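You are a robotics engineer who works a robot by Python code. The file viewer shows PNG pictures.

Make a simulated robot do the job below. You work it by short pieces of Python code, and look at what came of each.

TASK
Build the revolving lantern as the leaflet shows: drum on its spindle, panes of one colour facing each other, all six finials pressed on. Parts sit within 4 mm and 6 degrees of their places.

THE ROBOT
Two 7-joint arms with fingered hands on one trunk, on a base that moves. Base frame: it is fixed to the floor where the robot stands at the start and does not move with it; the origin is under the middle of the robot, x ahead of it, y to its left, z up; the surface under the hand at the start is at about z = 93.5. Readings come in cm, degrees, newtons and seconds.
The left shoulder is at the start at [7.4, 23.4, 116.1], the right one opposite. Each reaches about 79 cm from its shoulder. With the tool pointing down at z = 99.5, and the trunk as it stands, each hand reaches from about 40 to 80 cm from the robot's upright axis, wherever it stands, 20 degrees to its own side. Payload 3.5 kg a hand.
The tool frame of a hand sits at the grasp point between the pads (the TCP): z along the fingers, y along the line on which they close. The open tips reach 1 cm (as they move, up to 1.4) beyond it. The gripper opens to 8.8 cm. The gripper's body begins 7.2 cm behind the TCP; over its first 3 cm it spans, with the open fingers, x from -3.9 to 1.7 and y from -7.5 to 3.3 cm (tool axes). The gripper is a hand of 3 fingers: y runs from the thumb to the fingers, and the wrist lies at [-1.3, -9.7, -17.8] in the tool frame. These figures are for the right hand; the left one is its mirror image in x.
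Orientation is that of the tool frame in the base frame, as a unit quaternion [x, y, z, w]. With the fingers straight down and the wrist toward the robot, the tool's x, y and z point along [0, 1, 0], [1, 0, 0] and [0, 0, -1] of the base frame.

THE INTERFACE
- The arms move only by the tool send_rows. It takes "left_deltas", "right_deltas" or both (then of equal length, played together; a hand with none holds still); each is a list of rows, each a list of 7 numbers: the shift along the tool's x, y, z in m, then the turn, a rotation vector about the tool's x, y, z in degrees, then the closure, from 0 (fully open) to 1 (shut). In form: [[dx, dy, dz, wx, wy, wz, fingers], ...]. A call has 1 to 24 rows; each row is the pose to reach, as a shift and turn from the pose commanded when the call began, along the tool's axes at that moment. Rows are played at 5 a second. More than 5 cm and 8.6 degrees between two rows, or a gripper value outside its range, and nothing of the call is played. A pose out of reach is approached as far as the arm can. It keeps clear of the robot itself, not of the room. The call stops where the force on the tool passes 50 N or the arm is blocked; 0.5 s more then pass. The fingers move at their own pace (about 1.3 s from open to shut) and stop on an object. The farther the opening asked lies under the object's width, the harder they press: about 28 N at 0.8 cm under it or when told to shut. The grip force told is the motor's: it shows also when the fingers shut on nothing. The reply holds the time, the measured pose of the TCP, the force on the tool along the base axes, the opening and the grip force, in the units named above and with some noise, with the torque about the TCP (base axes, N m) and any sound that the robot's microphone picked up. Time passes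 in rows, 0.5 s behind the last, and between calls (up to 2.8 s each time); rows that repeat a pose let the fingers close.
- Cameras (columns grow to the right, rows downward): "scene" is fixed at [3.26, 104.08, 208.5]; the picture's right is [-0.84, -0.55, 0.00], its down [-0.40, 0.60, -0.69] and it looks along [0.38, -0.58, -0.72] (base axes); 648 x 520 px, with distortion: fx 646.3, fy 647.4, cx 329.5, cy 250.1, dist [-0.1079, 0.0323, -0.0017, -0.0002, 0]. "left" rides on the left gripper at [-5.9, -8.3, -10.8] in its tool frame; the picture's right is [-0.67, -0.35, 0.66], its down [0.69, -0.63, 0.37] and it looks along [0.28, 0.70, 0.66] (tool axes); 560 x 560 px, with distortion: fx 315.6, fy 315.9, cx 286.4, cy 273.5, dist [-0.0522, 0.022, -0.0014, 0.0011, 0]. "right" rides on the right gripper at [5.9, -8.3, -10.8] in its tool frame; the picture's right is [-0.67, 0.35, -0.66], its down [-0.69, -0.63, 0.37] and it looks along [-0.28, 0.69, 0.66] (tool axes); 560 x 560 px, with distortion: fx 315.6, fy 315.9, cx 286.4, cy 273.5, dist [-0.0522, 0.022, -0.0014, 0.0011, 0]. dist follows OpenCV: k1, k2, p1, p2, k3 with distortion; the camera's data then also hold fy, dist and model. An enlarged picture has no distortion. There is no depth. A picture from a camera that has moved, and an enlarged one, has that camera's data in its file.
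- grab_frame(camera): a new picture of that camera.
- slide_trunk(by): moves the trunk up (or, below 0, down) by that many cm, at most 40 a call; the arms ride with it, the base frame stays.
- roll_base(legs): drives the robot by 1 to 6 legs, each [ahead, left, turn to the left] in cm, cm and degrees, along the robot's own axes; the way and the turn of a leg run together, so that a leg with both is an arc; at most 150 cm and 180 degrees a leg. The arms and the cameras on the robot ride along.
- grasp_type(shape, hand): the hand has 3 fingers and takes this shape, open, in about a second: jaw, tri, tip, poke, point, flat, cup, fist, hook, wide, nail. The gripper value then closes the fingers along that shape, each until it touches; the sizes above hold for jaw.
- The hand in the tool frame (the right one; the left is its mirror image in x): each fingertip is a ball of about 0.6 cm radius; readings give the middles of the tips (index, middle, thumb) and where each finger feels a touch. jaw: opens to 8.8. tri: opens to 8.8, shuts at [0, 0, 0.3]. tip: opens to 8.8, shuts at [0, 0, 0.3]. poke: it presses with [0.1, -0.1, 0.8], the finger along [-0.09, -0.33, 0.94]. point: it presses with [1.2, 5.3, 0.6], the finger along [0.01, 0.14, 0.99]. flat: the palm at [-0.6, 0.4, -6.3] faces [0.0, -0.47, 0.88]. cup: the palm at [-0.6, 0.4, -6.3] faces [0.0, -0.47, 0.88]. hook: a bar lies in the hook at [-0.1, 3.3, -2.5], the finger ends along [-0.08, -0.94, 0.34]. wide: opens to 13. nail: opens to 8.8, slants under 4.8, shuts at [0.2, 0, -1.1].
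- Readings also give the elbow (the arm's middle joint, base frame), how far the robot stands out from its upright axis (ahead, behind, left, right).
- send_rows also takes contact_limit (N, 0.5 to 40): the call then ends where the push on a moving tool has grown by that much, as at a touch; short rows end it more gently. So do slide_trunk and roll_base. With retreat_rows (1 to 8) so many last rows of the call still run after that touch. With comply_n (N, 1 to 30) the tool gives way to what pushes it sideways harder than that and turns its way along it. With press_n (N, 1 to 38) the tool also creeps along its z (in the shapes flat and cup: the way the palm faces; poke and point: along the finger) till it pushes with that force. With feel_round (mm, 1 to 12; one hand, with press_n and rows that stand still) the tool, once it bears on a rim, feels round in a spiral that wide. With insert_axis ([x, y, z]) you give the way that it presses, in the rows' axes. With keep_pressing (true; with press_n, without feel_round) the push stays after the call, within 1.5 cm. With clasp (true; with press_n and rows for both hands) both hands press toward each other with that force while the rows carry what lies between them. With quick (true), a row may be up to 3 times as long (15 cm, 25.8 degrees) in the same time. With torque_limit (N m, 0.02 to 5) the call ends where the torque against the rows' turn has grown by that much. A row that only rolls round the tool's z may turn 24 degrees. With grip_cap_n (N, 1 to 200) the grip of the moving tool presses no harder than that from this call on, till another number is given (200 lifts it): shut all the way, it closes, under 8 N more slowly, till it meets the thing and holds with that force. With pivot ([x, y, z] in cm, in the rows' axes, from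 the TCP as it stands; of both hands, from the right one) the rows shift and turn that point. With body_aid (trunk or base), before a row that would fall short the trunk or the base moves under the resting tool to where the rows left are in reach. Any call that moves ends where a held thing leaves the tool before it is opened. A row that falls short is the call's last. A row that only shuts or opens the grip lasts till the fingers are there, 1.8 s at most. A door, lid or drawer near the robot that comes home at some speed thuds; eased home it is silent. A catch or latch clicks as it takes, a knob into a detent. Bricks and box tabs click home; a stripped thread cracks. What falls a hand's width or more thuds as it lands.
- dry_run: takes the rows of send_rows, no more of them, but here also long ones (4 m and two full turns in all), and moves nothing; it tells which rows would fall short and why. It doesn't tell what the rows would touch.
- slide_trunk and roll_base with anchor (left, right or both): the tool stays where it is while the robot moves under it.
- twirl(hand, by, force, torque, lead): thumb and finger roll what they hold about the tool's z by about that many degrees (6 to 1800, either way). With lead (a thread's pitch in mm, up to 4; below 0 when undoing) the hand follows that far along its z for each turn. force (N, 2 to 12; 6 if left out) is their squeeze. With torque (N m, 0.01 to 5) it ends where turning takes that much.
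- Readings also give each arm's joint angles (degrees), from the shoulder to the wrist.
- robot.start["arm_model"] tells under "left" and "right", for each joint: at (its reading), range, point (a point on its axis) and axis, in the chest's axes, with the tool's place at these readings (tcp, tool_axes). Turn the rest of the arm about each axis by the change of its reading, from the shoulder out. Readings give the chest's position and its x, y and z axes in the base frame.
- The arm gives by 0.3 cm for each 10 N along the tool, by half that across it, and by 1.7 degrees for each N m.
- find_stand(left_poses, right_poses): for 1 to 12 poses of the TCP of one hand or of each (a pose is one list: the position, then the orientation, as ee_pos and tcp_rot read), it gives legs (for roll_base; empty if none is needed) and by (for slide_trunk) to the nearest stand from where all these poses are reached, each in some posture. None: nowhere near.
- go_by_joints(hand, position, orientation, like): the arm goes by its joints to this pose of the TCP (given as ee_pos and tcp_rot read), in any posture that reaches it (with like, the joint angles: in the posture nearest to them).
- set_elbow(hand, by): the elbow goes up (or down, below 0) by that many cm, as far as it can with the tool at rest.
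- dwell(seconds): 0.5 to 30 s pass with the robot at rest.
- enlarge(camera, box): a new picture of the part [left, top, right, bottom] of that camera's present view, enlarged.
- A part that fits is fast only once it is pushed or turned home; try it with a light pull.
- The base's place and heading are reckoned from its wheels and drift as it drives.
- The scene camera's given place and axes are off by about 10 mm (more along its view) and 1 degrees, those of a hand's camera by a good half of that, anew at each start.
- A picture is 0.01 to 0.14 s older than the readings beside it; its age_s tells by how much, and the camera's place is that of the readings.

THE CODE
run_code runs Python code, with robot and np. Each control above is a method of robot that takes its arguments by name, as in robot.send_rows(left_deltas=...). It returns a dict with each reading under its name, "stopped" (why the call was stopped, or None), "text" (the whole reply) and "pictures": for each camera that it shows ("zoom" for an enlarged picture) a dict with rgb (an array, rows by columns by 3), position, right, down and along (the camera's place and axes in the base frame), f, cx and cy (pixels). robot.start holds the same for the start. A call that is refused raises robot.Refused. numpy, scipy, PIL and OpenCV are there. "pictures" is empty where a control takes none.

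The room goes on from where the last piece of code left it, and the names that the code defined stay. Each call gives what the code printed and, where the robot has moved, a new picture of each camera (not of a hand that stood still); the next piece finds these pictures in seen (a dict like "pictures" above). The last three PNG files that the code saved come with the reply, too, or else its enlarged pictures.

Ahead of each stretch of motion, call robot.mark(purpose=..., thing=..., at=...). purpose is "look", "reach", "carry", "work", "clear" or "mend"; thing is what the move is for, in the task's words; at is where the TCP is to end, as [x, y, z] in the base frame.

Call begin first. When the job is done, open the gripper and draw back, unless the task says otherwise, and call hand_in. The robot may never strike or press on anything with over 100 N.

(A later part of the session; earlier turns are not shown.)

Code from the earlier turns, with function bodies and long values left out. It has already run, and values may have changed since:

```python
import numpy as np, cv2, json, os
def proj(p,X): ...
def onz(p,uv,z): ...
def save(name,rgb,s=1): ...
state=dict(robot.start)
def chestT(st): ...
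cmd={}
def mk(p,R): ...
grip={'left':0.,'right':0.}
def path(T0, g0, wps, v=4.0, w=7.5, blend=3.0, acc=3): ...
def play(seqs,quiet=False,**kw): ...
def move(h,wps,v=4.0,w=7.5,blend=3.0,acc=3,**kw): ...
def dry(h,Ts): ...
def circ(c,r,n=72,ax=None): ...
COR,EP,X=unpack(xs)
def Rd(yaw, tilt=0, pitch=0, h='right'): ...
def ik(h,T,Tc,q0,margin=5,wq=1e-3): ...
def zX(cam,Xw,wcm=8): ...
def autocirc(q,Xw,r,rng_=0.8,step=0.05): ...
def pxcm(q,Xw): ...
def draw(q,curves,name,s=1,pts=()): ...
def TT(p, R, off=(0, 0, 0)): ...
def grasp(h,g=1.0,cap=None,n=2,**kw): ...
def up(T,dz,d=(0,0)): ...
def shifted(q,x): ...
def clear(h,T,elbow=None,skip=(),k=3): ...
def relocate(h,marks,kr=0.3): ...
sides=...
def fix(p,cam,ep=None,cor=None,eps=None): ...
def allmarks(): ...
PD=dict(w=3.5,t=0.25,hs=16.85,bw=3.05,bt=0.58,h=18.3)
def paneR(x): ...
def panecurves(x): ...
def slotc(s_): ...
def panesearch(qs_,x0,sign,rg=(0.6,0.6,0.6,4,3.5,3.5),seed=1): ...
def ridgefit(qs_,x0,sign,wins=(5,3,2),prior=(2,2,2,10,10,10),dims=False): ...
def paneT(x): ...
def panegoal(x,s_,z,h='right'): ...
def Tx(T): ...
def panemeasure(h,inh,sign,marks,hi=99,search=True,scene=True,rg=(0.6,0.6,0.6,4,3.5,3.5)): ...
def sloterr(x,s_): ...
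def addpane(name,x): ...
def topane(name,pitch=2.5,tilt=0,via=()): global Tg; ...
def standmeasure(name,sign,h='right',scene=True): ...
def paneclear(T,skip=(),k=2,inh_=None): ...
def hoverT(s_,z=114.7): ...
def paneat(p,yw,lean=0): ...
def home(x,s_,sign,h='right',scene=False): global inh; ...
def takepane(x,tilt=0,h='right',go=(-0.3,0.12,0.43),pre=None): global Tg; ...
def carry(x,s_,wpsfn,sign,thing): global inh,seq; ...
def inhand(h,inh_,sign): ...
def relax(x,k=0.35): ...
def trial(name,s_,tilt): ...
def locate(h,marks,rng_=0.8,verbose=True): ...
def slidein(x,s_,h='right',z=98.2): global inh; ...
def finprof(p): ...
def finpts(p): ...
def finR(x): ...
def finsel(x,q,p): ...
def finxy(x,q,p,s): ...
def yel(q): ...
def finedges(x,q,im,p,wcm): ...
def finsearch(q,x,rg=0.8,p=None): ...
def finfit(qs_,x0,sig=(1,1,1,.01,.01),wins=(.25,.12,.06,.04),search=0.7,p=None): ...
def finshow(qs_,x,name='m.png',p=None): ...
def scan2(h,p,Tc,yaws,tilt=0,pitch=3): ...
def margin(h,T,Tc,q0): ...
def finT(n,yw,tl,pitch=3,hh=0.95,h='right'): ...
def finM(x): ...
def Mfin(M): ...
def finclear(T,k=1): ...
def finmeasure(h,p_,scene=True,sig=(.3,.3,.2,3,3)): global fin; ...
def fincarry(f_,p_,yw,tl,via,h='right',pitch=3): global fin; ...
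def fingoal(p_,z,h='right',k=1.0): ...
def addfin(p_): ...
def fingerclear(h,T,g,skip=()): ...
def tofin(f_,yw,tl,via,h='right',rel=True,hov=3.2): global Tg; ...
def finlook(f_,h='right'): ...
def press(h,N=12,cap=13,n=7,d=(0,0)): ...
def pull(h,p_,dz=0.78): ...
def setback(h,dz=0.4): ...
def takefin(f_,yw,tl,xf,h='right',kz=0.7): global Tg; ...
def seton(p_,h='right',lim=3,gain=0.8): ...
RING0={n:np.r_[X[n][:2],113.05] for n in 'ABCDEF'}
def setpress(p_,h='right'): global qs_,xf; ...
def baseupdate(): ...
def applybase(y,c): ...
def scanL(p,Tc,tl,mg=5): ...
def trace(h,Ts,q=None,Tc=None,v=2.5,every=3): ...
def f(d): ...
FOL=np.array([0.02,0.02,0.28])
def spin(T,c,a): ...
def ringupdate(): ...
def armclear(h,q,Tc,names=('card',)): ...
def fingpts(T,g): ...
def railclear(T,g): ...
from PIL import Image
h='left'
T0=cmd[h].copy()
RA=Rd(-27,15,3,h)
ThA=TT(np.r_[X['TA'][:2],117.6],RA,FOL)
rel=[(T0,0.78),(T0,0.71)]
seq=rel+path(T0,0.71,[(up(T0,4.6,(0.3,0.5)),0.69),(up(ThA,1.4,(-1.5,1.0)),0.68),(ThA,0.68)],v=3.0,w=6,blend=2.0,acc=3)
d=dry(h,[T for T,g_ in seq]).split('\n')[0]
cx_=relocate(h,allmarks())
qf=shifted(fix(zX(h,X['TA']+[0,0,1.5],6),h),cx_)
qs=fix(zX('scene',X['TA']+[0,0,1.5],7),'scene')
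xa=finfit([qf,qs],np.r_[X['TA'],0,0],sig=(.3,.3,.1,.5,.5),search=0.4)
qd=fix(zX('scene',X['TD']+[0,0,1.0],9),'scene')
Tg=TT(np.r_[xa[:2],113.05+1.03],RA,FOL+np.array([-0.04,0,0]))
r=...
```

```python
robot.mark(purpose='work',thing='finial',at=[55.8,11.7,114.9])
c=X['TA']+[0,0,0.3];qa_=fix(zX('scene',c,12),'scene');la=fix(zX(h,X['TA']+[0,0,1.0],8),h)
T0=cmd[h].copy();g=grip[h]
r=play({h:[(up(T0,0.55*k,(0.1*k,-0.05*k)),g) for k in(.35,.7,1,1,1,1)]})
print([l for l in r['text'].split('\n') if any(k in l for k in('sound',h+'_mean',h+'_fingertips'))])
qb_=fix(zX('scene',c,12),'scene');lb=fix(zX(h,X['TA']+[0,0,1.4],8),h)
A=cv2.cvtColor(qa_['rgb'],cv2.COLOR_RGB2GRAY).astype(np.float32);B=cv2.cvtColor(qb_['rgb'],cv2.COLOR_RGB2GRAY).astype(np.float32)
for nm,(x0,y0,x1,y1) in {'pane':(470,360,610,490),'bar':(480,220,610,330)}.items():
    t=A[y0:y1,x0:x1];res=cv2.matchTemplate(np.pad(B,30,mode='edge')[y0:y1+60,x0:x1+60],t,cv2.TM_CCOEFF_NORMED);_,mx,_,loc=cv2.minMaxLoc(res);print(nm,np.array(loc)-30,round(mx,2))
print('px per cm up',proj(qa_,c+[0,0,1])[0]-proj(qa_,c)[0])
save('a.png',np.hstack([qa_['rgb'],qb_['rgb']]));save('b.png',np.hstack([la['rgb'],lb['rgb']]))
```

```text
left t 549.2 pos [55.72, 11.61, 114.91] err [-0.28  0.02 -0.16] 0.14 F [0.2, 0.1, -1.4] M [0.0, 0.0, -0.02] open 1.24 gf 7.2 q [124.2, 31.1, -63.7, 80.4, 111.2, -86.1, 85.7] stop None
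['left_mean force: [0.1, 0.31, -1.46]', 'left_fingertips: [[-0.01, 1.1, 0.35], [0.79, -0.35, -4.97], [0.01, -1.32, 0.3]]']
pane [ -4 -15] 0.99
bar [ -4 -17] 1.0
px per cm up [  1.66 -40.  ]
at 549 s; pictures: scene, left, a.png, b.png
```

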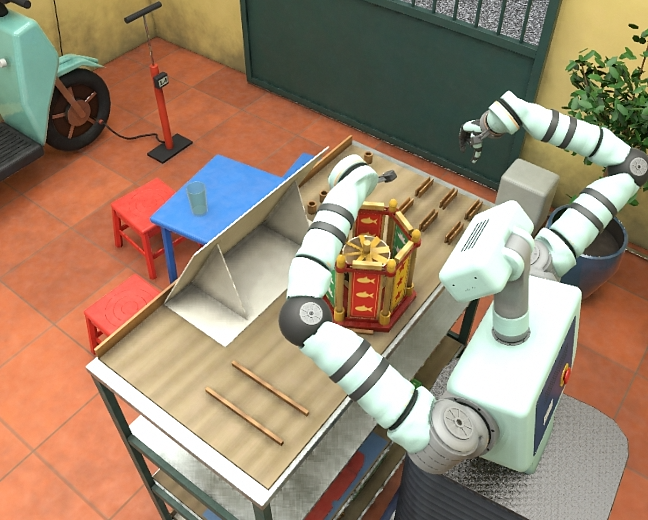

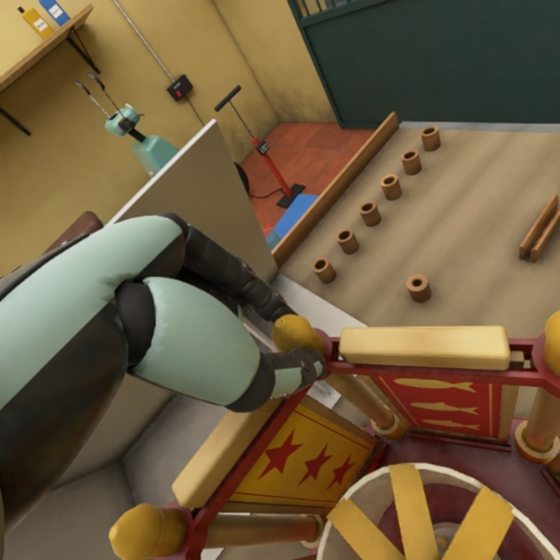

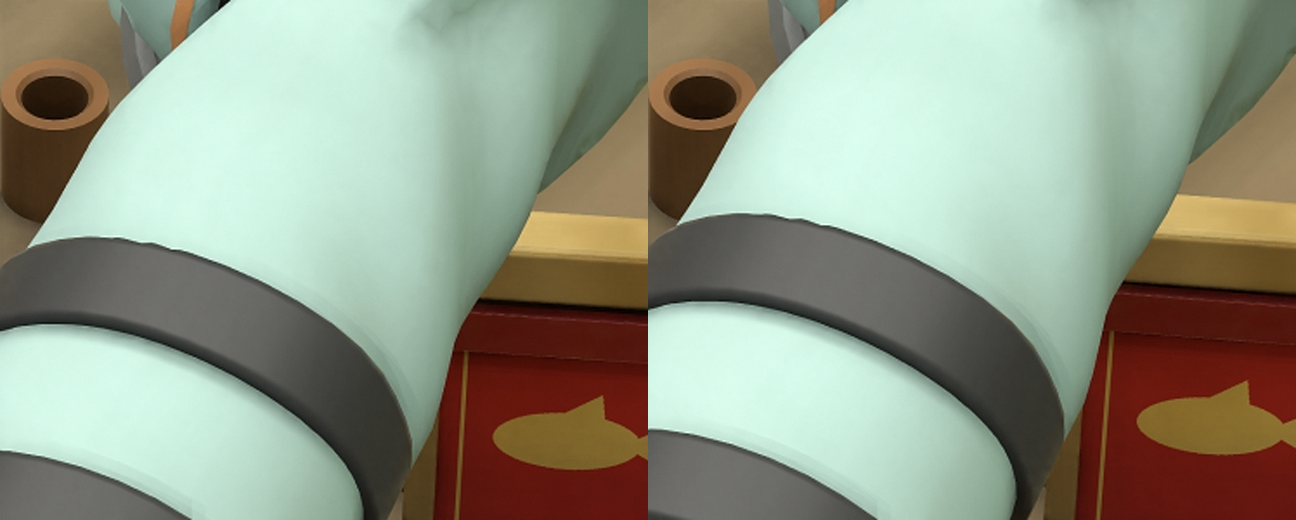

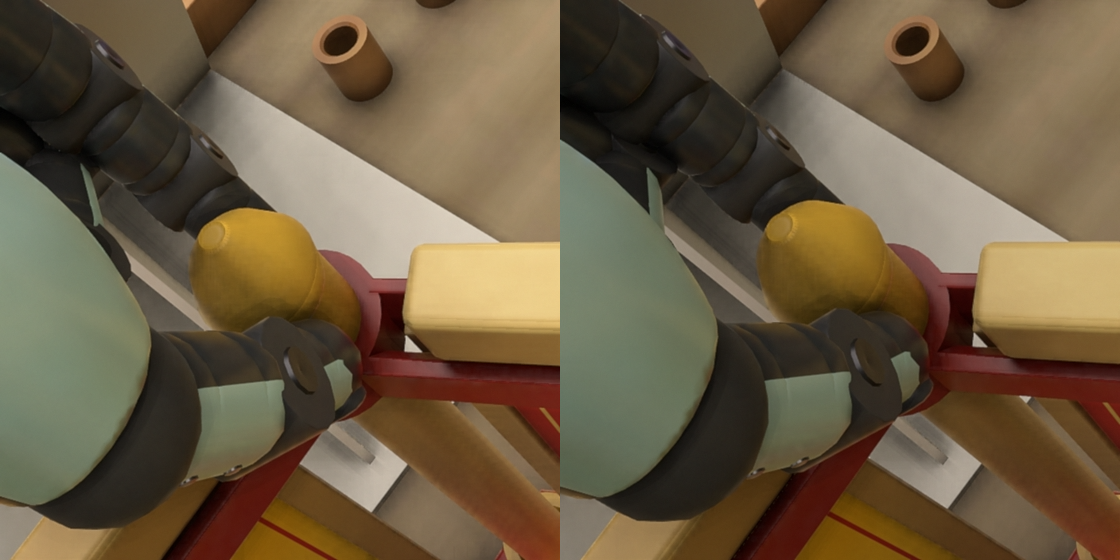

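```python
robot.mark(purpose='work',thing='finial',at=[55.7,11.6,114.35])
r=setback(h,0.58);print(r['stopped'])
T0=cmd[h].copy();Te=mk([48,55,116],Rd(10,15,3,h))
seq=[(T0,0.78),(T0,0.71)]+path(T0,0.71,[(up(T0,6.0),0.68),(mk([49,32,122],Rd(-10,15,3,h)),0.5),(Te,0.2)],v=3.8,w=6,blend=2.5,acc=3)
cl=[(clear(h,T,k=1)[0][0],fingerclear(h,T,g_,skip=('ring','postA'))[0]) for T,g_ in seq];print(len(seq),cl)
d=dry(h,[T for T,g_ in seq]).split('\n')[0];print(d)
Tc=chestT(state);q=np.array(state['left_joint angles'],float);ac=[]
for T,g_ in seq:
    q,e=ik(h,T,Tc,q,margin=1,wq=3e-3);ac.append(armclear(h,q,Tc,('card','finB','finC','finD'))[0])
print(ac)
if d.startswith('every') and min(ac)>2.5 and min(c[1] for c in cl[5:])>1.0:
    robot.mark(purpose='clear',thing='lantern',at=[48,55,116])
    r=play({h:seq});print(r['stopped'],[l for l in r['text'].split('\n') if 'sound' in l])
```

```text
left t 550.0 pos [55.83, 11.88, 114.31] err [ 0.11  0.27 -0.02] 0.19 F [0.1, 0.0, 1.5] M [0.02, 0.01, -0.03] open 1.25 gf 6.5 q [123.6, 31.3, -63.9, 81.3, 110.4, -85.5, 86.1] stop None
None
18 [(3.4, -0.1), (3.4, 0.2), (4.5, 0.2), (6.8, 1.5), (9.0, 3.4), (9.8, 5.0), (9.6, 4.6), (9.2, 4.7), (9.7, 4.3), (11.1, 5.7), (12.6, 8.0), (14.3, 10.4), (16.5, 13.2), (17.4, 15.0), (17.8, 15.3), (18.8, 16.2), (19.8, 17.3), (20.3, 17.9)]
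every row is in reach
[6.0, 6.0, 6.3, 7.2, 9.0, 9.8, 9.6, 9.2, 9.7, 11.1, 12.6, 14.3, 16.5, 17.4, 17.8, 18.8, 19.8, 20.3]
left t 555.5 pos [48.24, 55.07, 116.1] err [ 0.16  0.12 -0.03] 0.23 F [0.5, 0.3, 1.1] M [-0.01, 0.03, -0.02] open 7.13 gf 0.0 q [117.3, 108.4, -62.2, 123.1, 130.4, -95.8, 91.7] stop None
None []
at 556 s; pictures: scene, left
```

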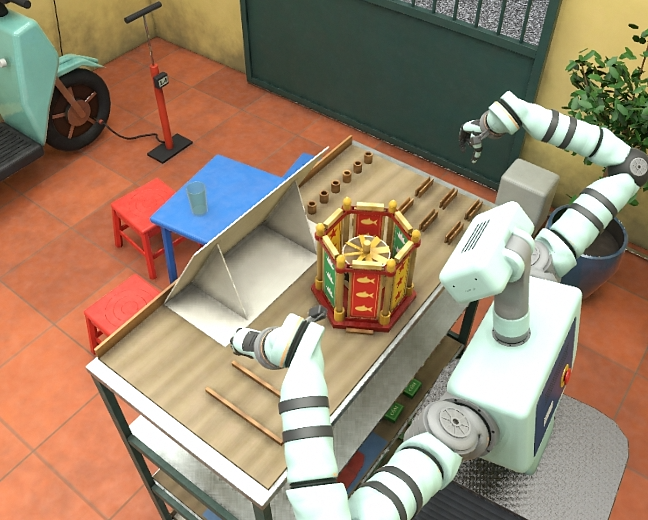

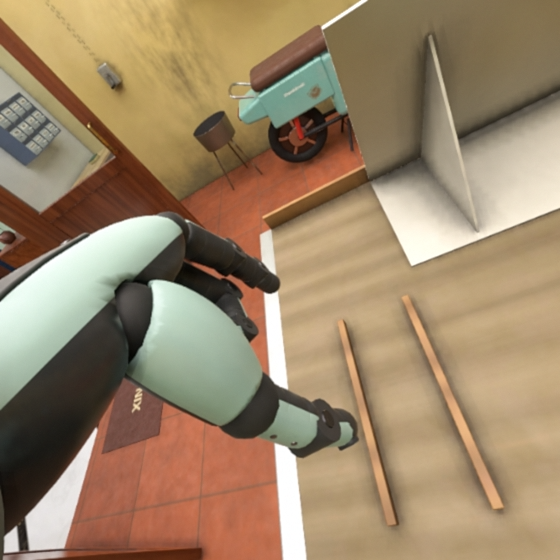

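```python
ringupdate()
for i,n in enumerate('ABCDEF'):
    R0=RING0[n] if isinstance(RING0,dict) else RING0[i]
    print(n,'top-socket',(X['T'+n][:2]-X[n][:2]).round(2),'vs nominal',(X['T'+n][:2]-np.array(R0)[:2]).round(2))
ims=[]
for n in 'ABCDEF':
    q=fix(zX('scene',X['T'+n]+[0,0,1.2],7),'scene');x=finfit([q],np.r_[X['T'+n],0,0],sig=(.03,.03,.5,2,2),search=0.3);print(n,(x[:3]-X['T'+n]).round(2),x[3:].round(1))
    ims.append(cv2.resize(finshow([q],x,name=None),(486,390)))
save('b.png',np.vstack([np.hstack(ims[:3]),np.hstack(ims[3:])]))
q=fix(zX('scene',[47.4,17.1,106],34),'scene');save('a.png',q['rgb'],1.8)
save('c.png',np.array(Image.open('leaf.png').convert('RGB')))
```

```text
ring moved [ 0.05 -0.04] -0.08 n 6 res 0.02 centre [47.46 17.06]
A top-socket [ 0.04 -0.04] vs nominal [ 0.04 -0.04]
B top-socket [ 0.03 -0.04] vs nominal [ 0.03 -0.04]
C top-socket [ 0.03 -0.05] vs nominal [ 0.03 -0.05]
D top-socket [ 0.03 -0.05] vs nominal [ 0.03 -0.05]
E top-socket [ 0.04 -0.05] vs nominal [ 0.04 -0.05]
F top-socket [ 0.04 -0.05] vs nominal [ 0.04 -0.05]
  finial [ 55.84  11.62 112.93   0.93  -0.1 ] n [80] med 0.012 inl 0.96
A [-0.01 -0.01 -0.12] [ 0.9 -0.1]
  finial [ 56.36  21.61 112.99   0.36   0.65] n [81] med 0.009 inl 0.99
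B [ 0.    0.   -0.06] [0.4 0.6]
  finial [ 47.97  27.04 112.98   0.38   0.08] n [58] med 0.004 inl 0.97
C [ 0.    0.   -0.07] [0.4 0.1]
  finial [ 39.06  22.49 112.94   0.29   0.09] n [65] med 0.007 inl 0.98
D [-0.01 -0.   -0.11] [0.3 0.1]
  finial [ 38.56  12.5  113.04   0.53   0.48] n [75] med 0.009 inl 0.95
E [ 0.    0.   -0.01] [0.5 0.5]
  finial [ 46.95   7.07 113.01   0.78   0.08] n [87] med 0.012 inl 0.97
F [ 0.    0.   -0.04] [0.8 0.1]
at 556 s; pictures: b.png, a.png, c.png
```

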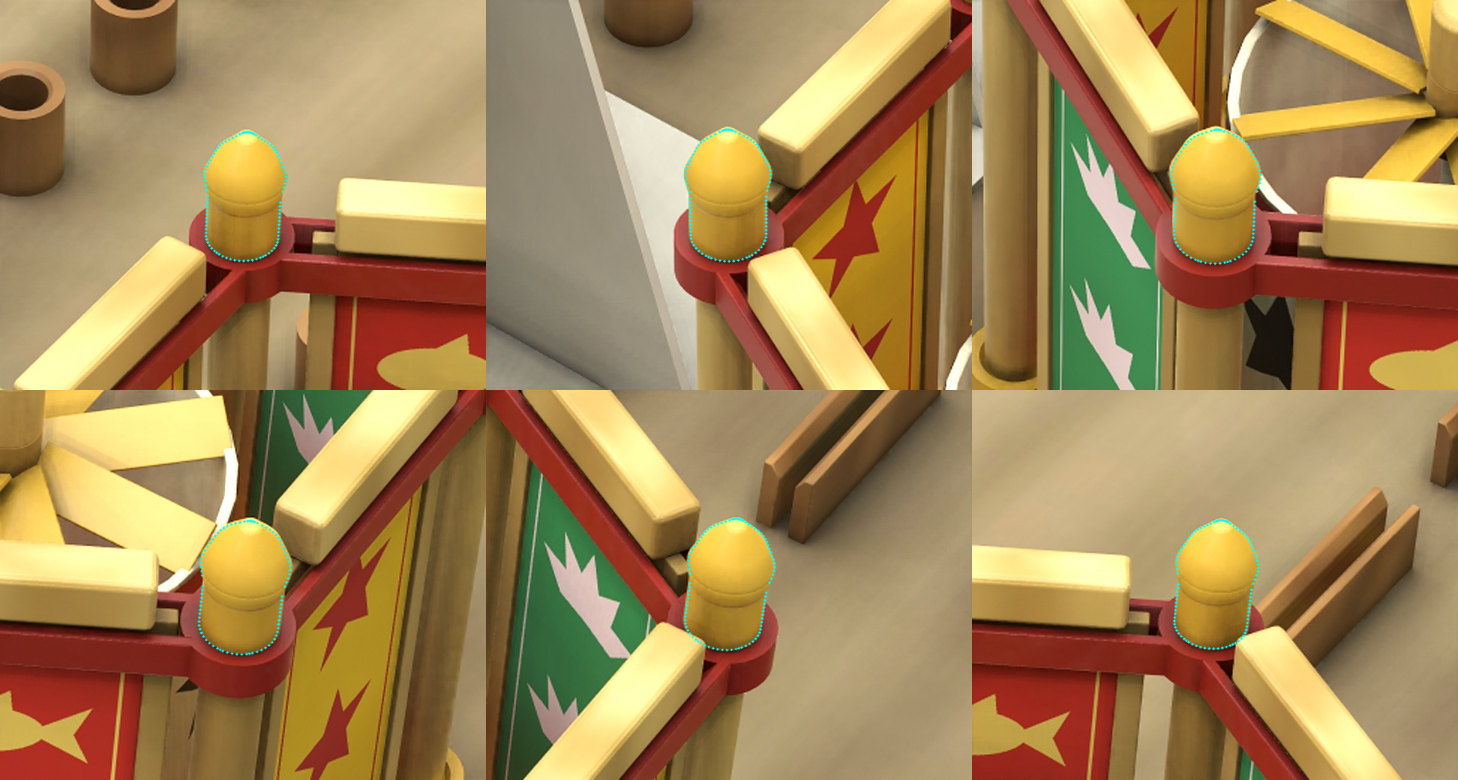

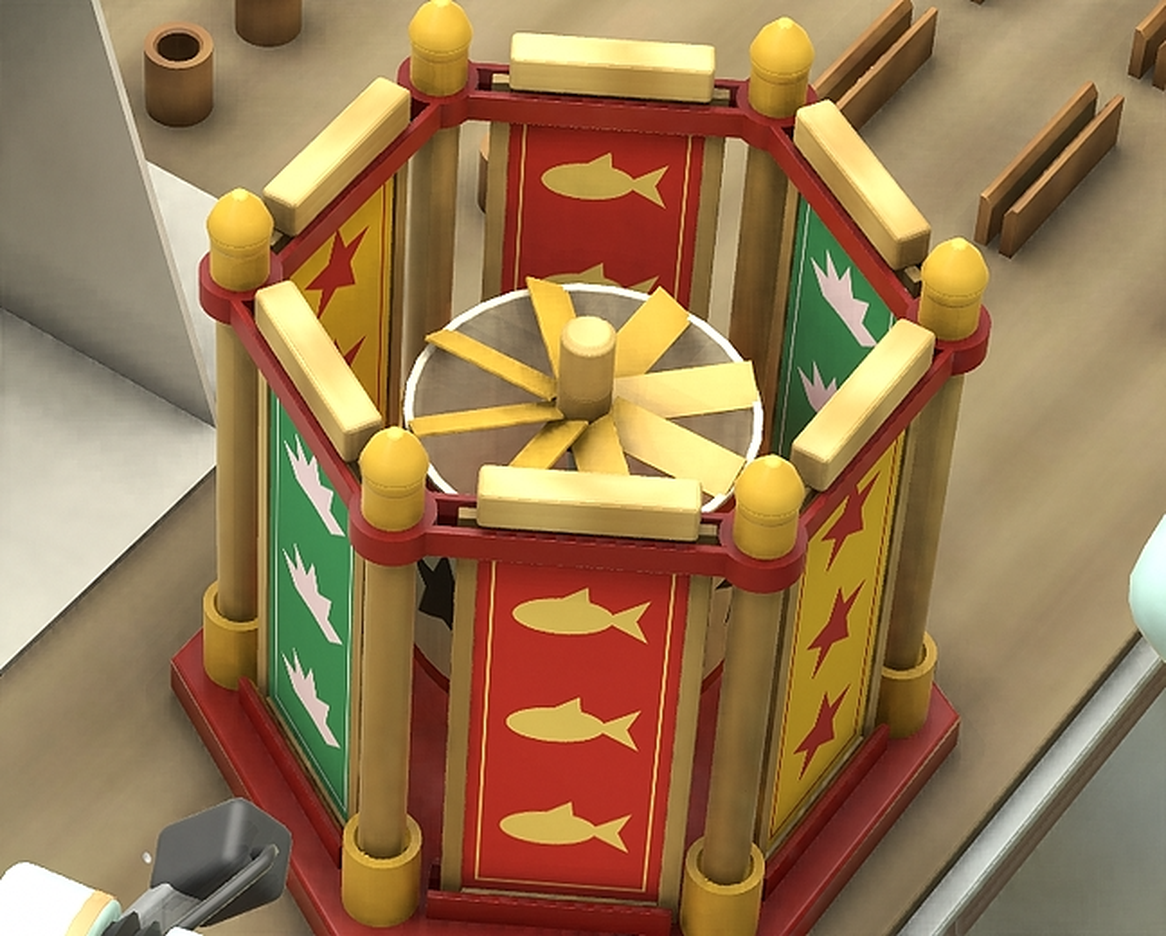

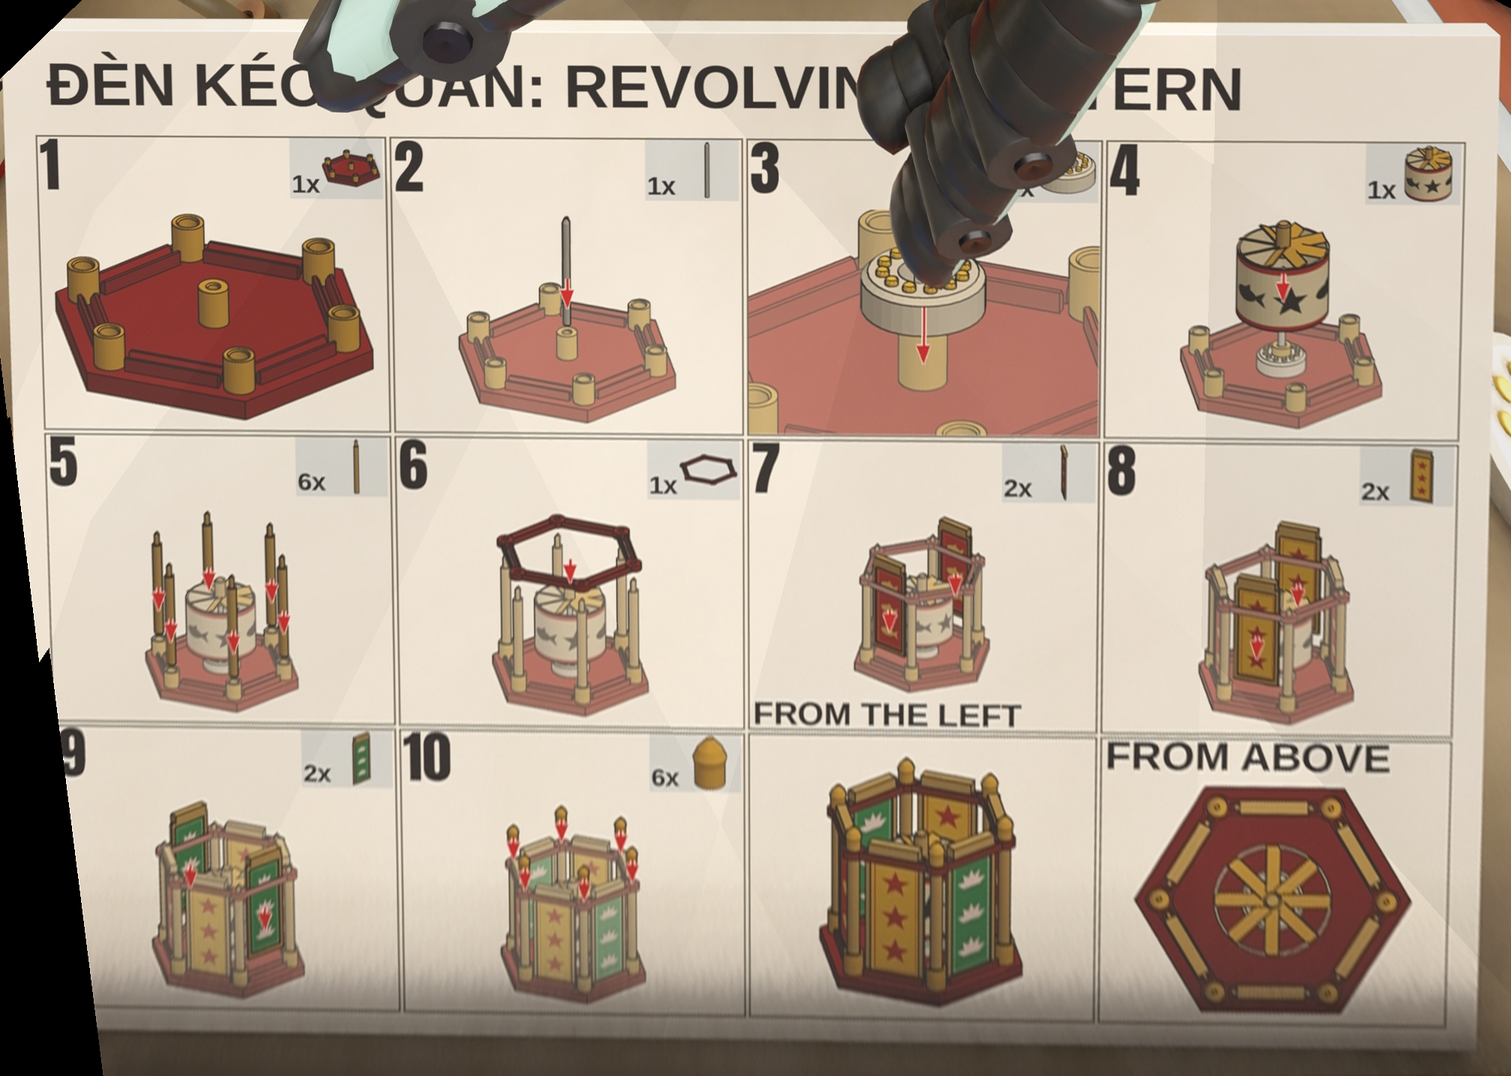

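```python
print(PD,sides)
ims=[]
for s_ in sides:
    t,g_,yw=slotc(s_);a,b,_=sides[s_];d=(X[b]-X[a])[:2];d/=np.linalg.norm(d);n_=np.array([-d[1],d[0]])
    m=(X[a]+X[b])[:2]/2;zt=114.5
    def bar(z,u=0,v=0): return np.array([np.r_[m+d*(u+i*PD['bw'])+n_*(v+j*PD['bt']),z] for i,j in((-1,-1),(1,-1),(1,1),(-1,1))])
    q=fix(zX('scene',np.r_[m,113.8],11),'scene')
    im=draw(q,[bar(zt),bar(zt-(PD['h']-PD['hs']))],None,0.85);cv2.putText(im,s_+' %.0f px/cm'%(0.85*pxcm(q,np.r_[m,114])),(5,25),0,0.7,(0,255,255),2);ims.append(im)
save('b.png',np.vstack([np.hstack(ims[:3]),np.hstack(ims[3:])]))
q=fix(zX('scene',[47.41,17.13,110.5],14),'scene')
save('a.png',draw(q,[circ(np.r_[X['O'][:2],z],0.75) for z in (109.5,112.0)],None,1.5))
q=fix(zX('scene',[45,22,97],26),'scene');save('c.png',q['rgb'],1.8)
```

```text
{'w': 3.5, 't': 0.2, 'hs': 17.0, 'bw': np.float64(2.9696878718039055), 'bt': np.float64(0.5800653340020292), 'h': 18.4, 'pw': 2.9, 'ph': 16.3, 'pb': 0.55, 'tp': 0.1, 'lw': 2.46, 'lb': 1.25, 'lt': 15.71} {'AB': ('A', 'B', np.float64(-2.9416967362058726)), 'DE': ('D', 'E', np.float64(-2.9416967362058726)), 'AF': ('A', 'F', np.float64(-62.94169673620588)), 'CD': ('C', 'D', np.float64(-62.94169673620588)), 'BC': ('B', 'C', np.float64(57.05830326379413)), 'EF': ('E', 'F', np.float64(57.05830326379413))}
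at 556 s; pictures: b.png, a.png, c.png
```

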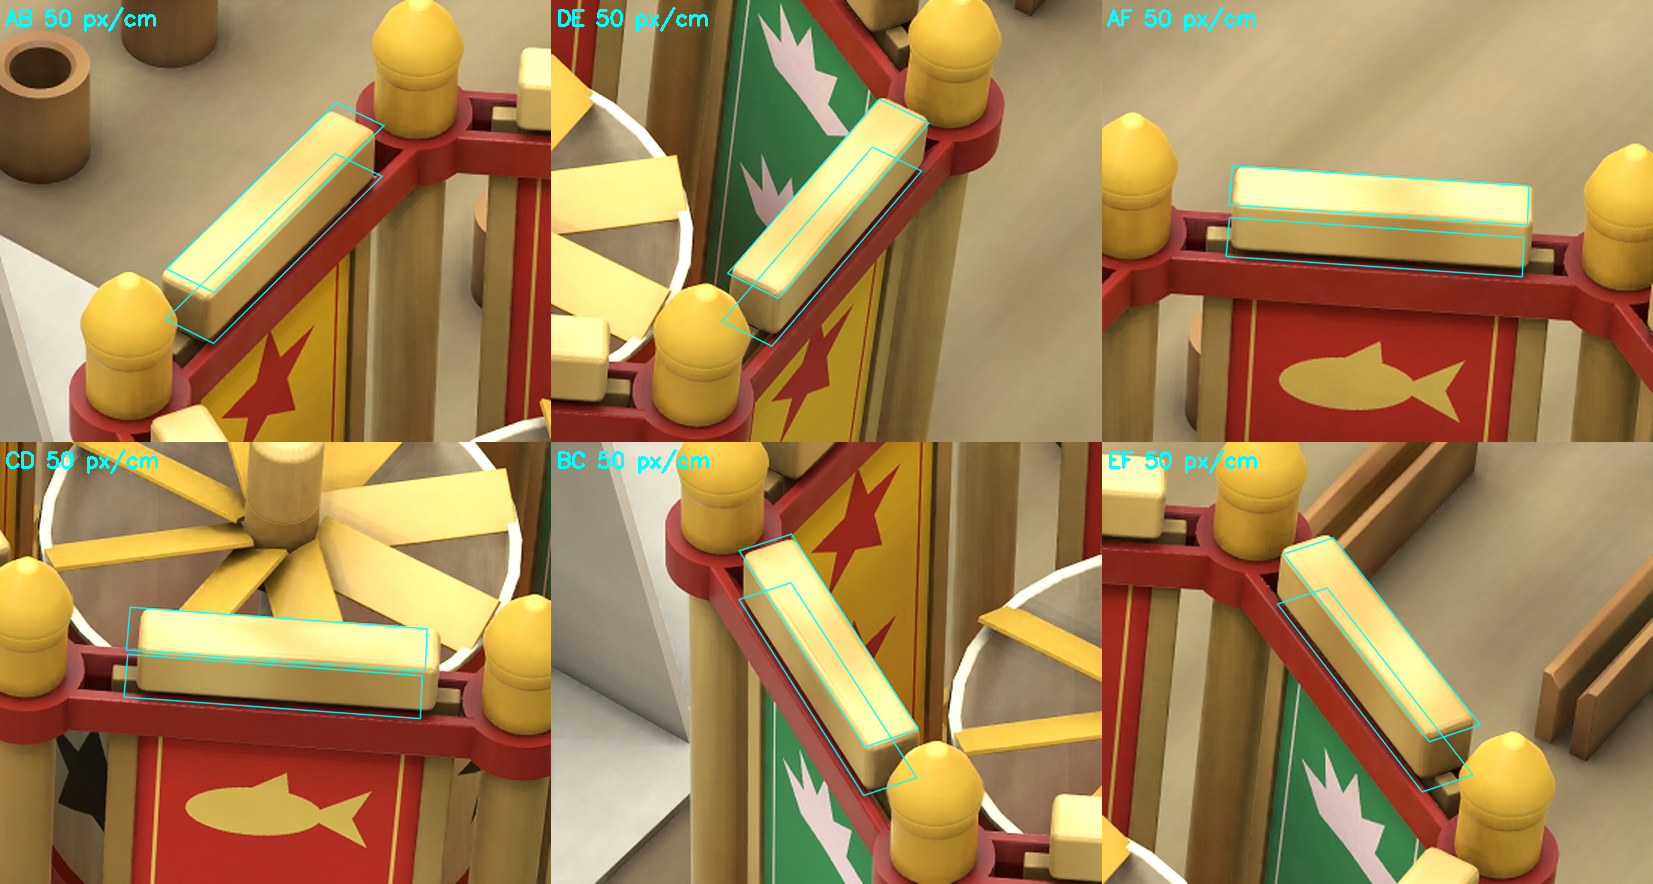

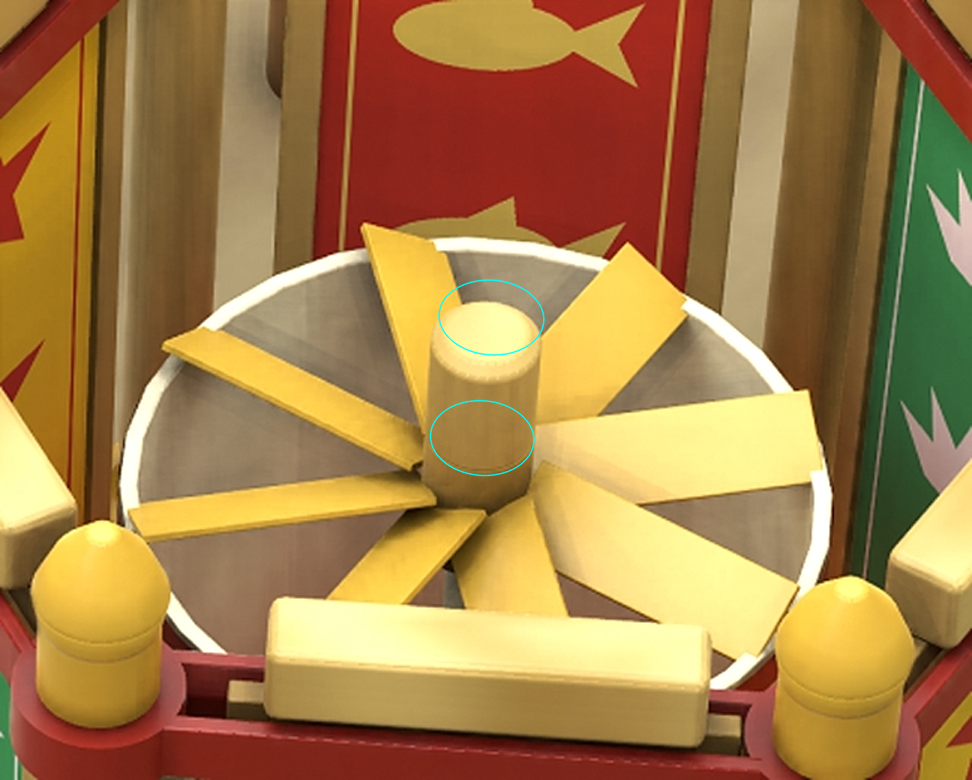

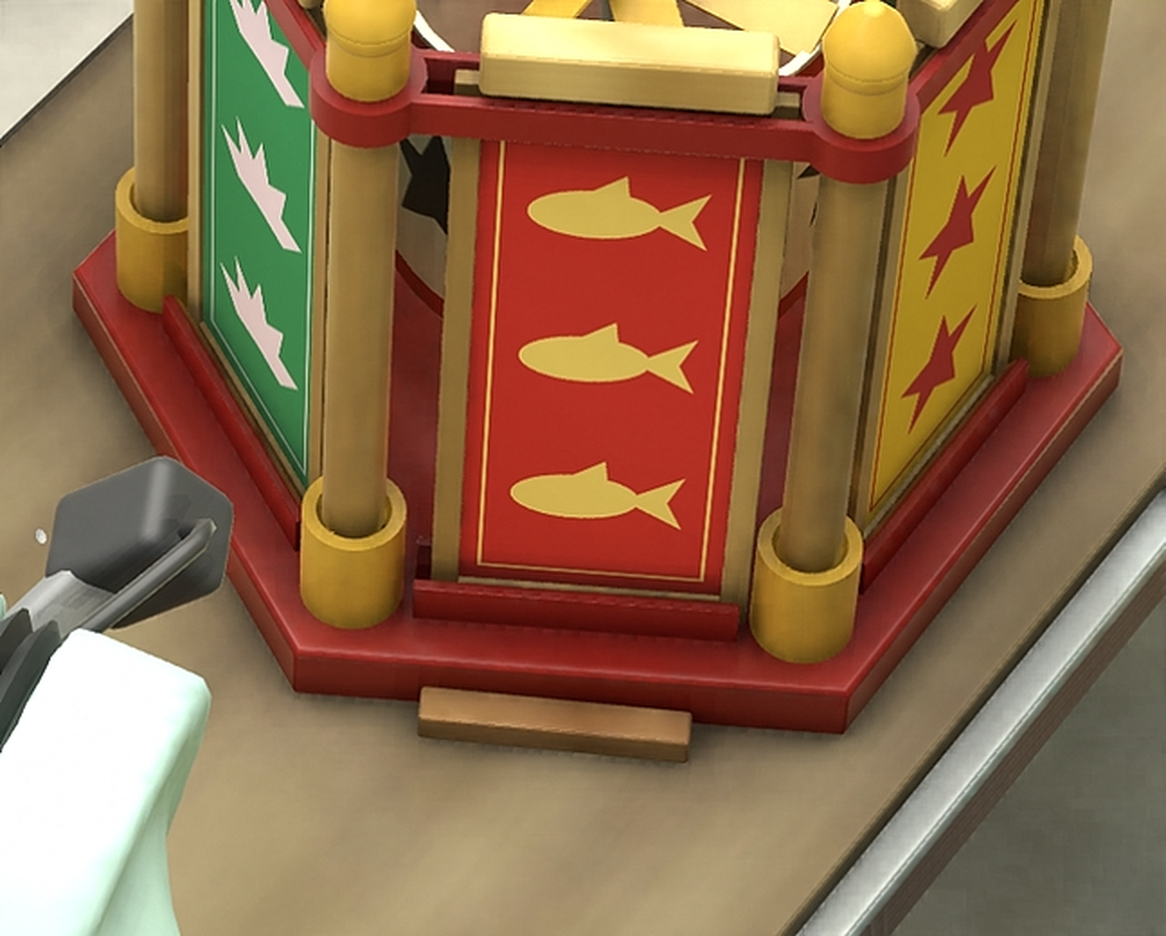

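```python
for n in 'BCDE':
    q=fix(zX('scene',X[n],6),'scene');uv,rr,rs=autocirc(q,X[n],1.1,0.4);print(n,(onz(q,uv,X[n][2])[0]-X[n]).round(2),round(rr,2),round(rs,2))
t,g_,yw=slotc('CD');x0=np.r_[g_,yw,0,0]
qs_=[fix(zX('scene',np.r_[g_[:2],z],9),'scene') for z in (98.0,111.5)]
save('a.png',np.hstack([draw(q,panecurves(x0)+[circ(X[n],1.1) for n in 'CD'],None,1.3) for q in qs_]))
```

```text
B [-0.04  0.06 -0.  ] 1.13 0.36
C [-0.02  0.02  0.  ] 1.15 0.23
D [-0.02  0.01  0.  ] 1.15 0.22
E [-0.05  0.01  0.  ] 1.12 0.51
at 556 s; pictures: a.png
```

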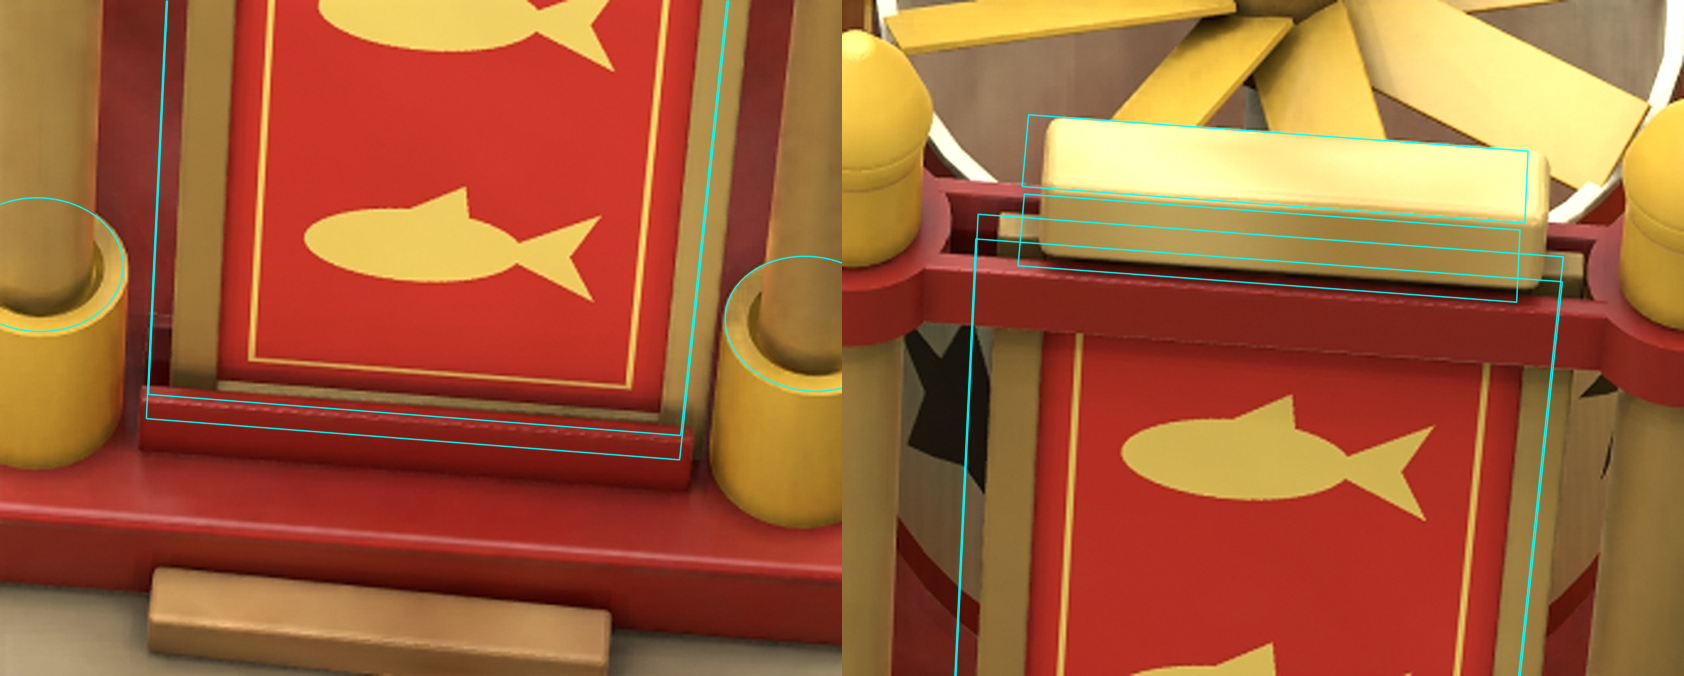

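```python
for s_,sg in (('CD',1),('DE',-1),('BC',1)):
    t,g_,yw=slotc(s_);x0=np.r_[g_,yw,0,0];R=paneR(x0)
    qs_=[fix(zX('scene',np.r_[g_[:2],z],10),'scene') for z in (99.0,104.5,109.5)]
    for q in qs_: q.update(lo=0,hi=14.0)
    best=None
    x=ridgefit(qs_,x0,sg,wins=(18,8,4,2),prior=(2,2,.0005,3,3,3))
    cen=paneR(x)@[0,0,9.2]+x[:3]-(g_+[0,0,9.2])
    print(s_,'bottom (cross, along, z)',(R.T@(x[:3]-g_)).round(2),'middle',(R.T@cen).round(2),'angles',(x[3:]-x0[3:]).round(2))
```

```text
ridge n [54, 57, 33] med 0.1 inl 1.0 x [ 43.25  24.64  96.1  -62.87  -0.08  -0.12] bar [ 43.27  24.68 113.8 ]
CD bottom (cross, along, z) [ 0.05 -0.29  0.  ] middle [ 0.04 -0.27 -0.  ] angles [ 0.08 -0.08 -0.12]
  ridge n [59, 57, 27] med 0.12 inl 0.93 x [38.73 17.26 96.1  -5.65 -1.75 -3.58] bar [ 38.31  18.41 113.76]
DE bottom (cross, along, z) [-0.03 -0.29  0.  ] middle [-0.28  0.3  -0.02] angles [-2.71 -1.75 -3.58]
  ridge n [54, 49, 28] med 0.14 inl 0.98 x [51.69 24.86 96.1  56.99 -0.32  0.83] bar [ 51.85  24.64 113.8 ]
BC bottom (cross, along, z) [ 0.17  0.63 -0.  ] middle [ 0.12  0.5  -0.  ] angles [-0.06 -0.32  0.83]
at 556 s; pictures: 4188_zoom.png, 4189_zoom.png, 4190_zoom.png
```

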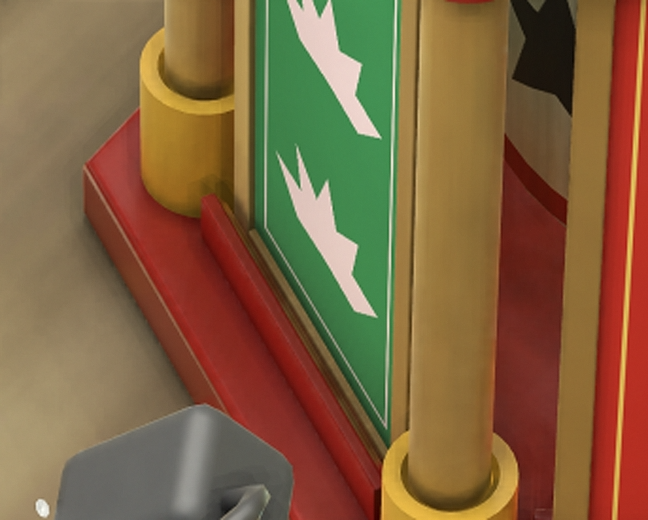

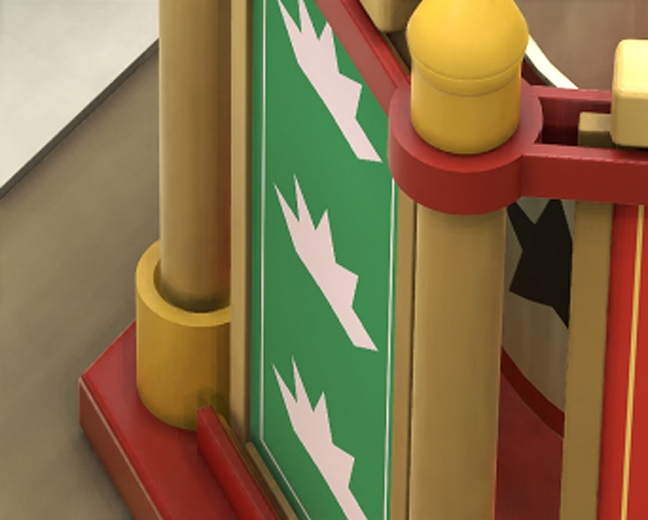

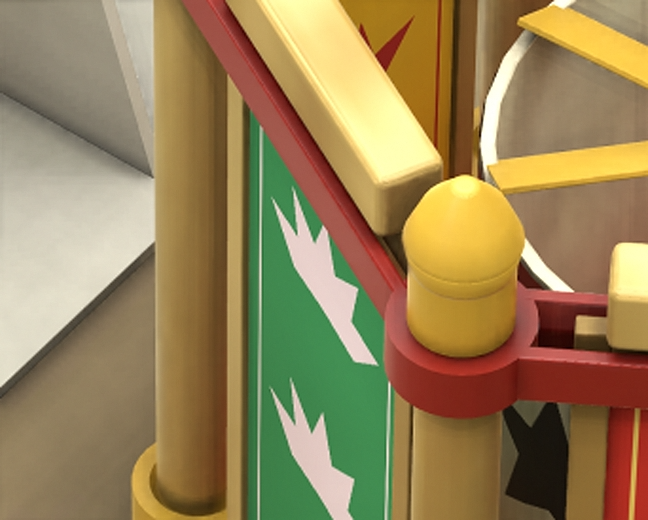

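```python
def bord(x,q):
    R=paneR(x);s=np.sign((R.T@(q['position']-x[:3]))[0]);tp,lw,lb,lt=[PD[k] for k in('tp','lw','lb','lt')]
    return np.array([[s*tp,-lw,lb],[s*tp,lw,lb],[s*tp,lw,lt],[s*tp,-lw,lt]])@R.T+x[:3]
ims=[]
for s_,z in (('BC',98),('DE',98),('AB',109),('EF',109),('AF',108),('AB',104)):
    t,g_,yw=slotc(s_);x0=np.r_[g_,yw,0,0];q=fix(zX('scene',np.r_[g_[:2],z],10),'scene')
    ims.append(draw(q,[bord(x0,q)]+panecurves(x0)[:2],None,0.85))
save('a.png',np.vstack([np.hstack(ims[:3]),np.hstack(ims[3:])]))
qr=robot.grab_frame(camera='right')['pictures']['right'];save('b.png',qr['rgb'],1.5)
```

```text
at 556 s; pictures: a.png, b.png
```

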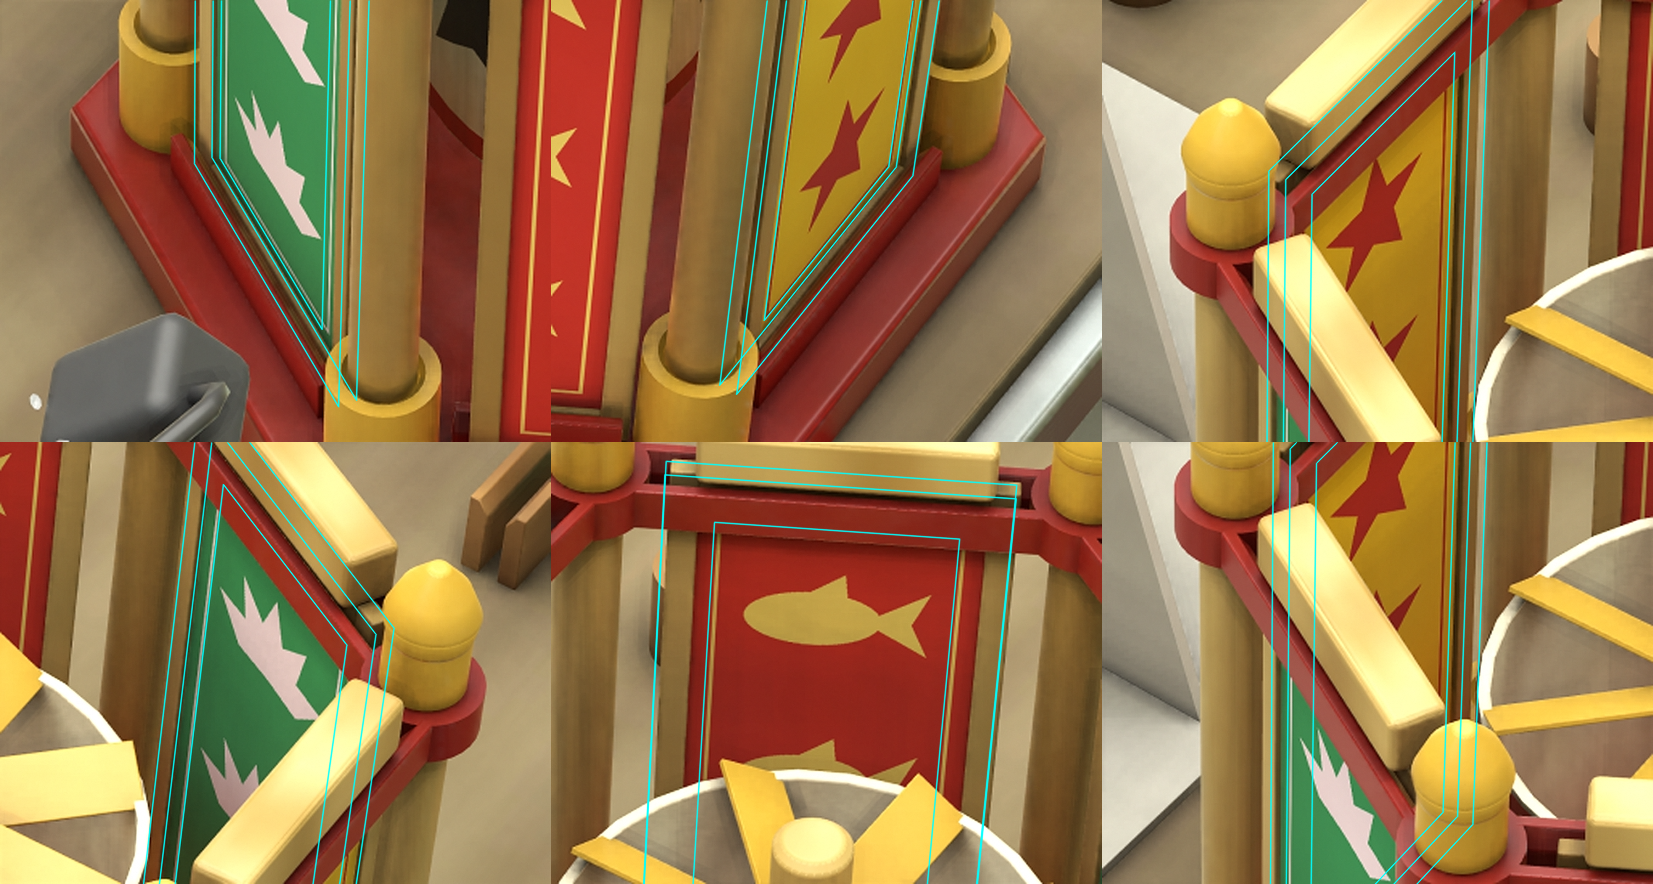

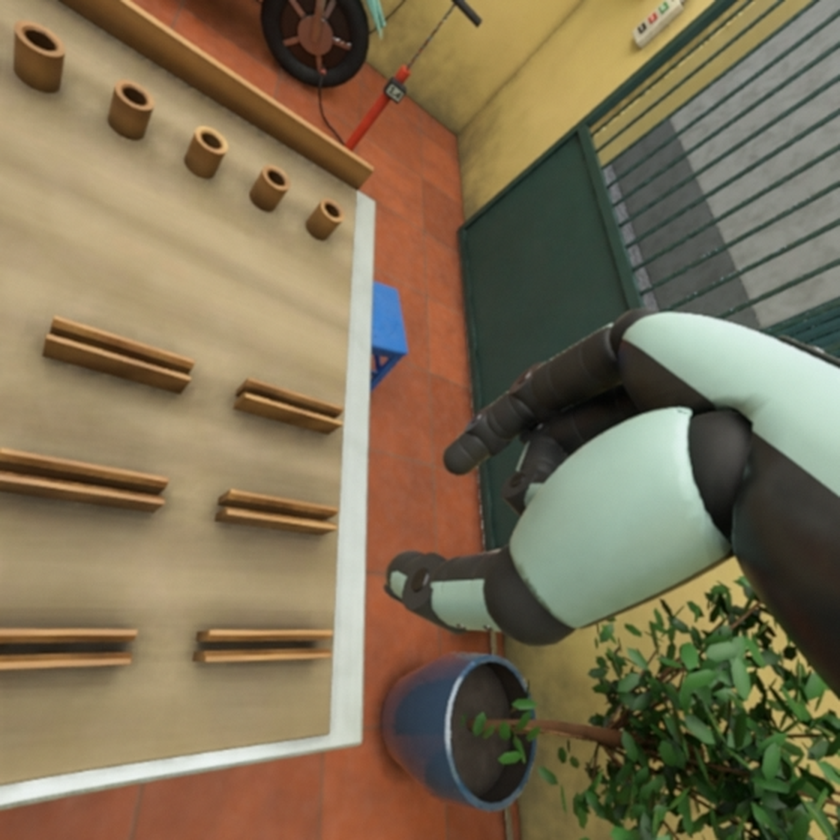

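```python
ims=[]
for s_,u in (('BC',2.5),('BC',-2.8)):
    t,g_,yw=slotc(s_);x0=np.r_[g_,yw,0,0];R=paneR(x0);q=fix(zX('scene',g_+R@[0,u,1.3],6),'scene')
    ims.append(draw(q,[bord(x0,q)]+panecurves(x0)[:2]+[circ(X[n],1.15) for n in 'BC'],None,1.3))
    p0=g_+R@[0,u,1.3];print('px per cm: cross',(proj(q,p0+R[:,0])-proj(q,p0))*1.3,'along',(proj(q,p0+R[:,1])-proj(q,p0))*1.3,'up',(proj(q,p0+[0,0,1])-proj(q,p0))*1.3)
save('a.png',np.hstack(ims))
```

```text
px per cm: cross [[-68.8   24.67]] along [[32.5  54.41]] up [[  1.26 -47.82]]
px per cm: cross [[-67.71  23.58]] along [[31.11 52.08]] up [[  0.4  -48.23]]
at 556 s; pictures: a.png
```

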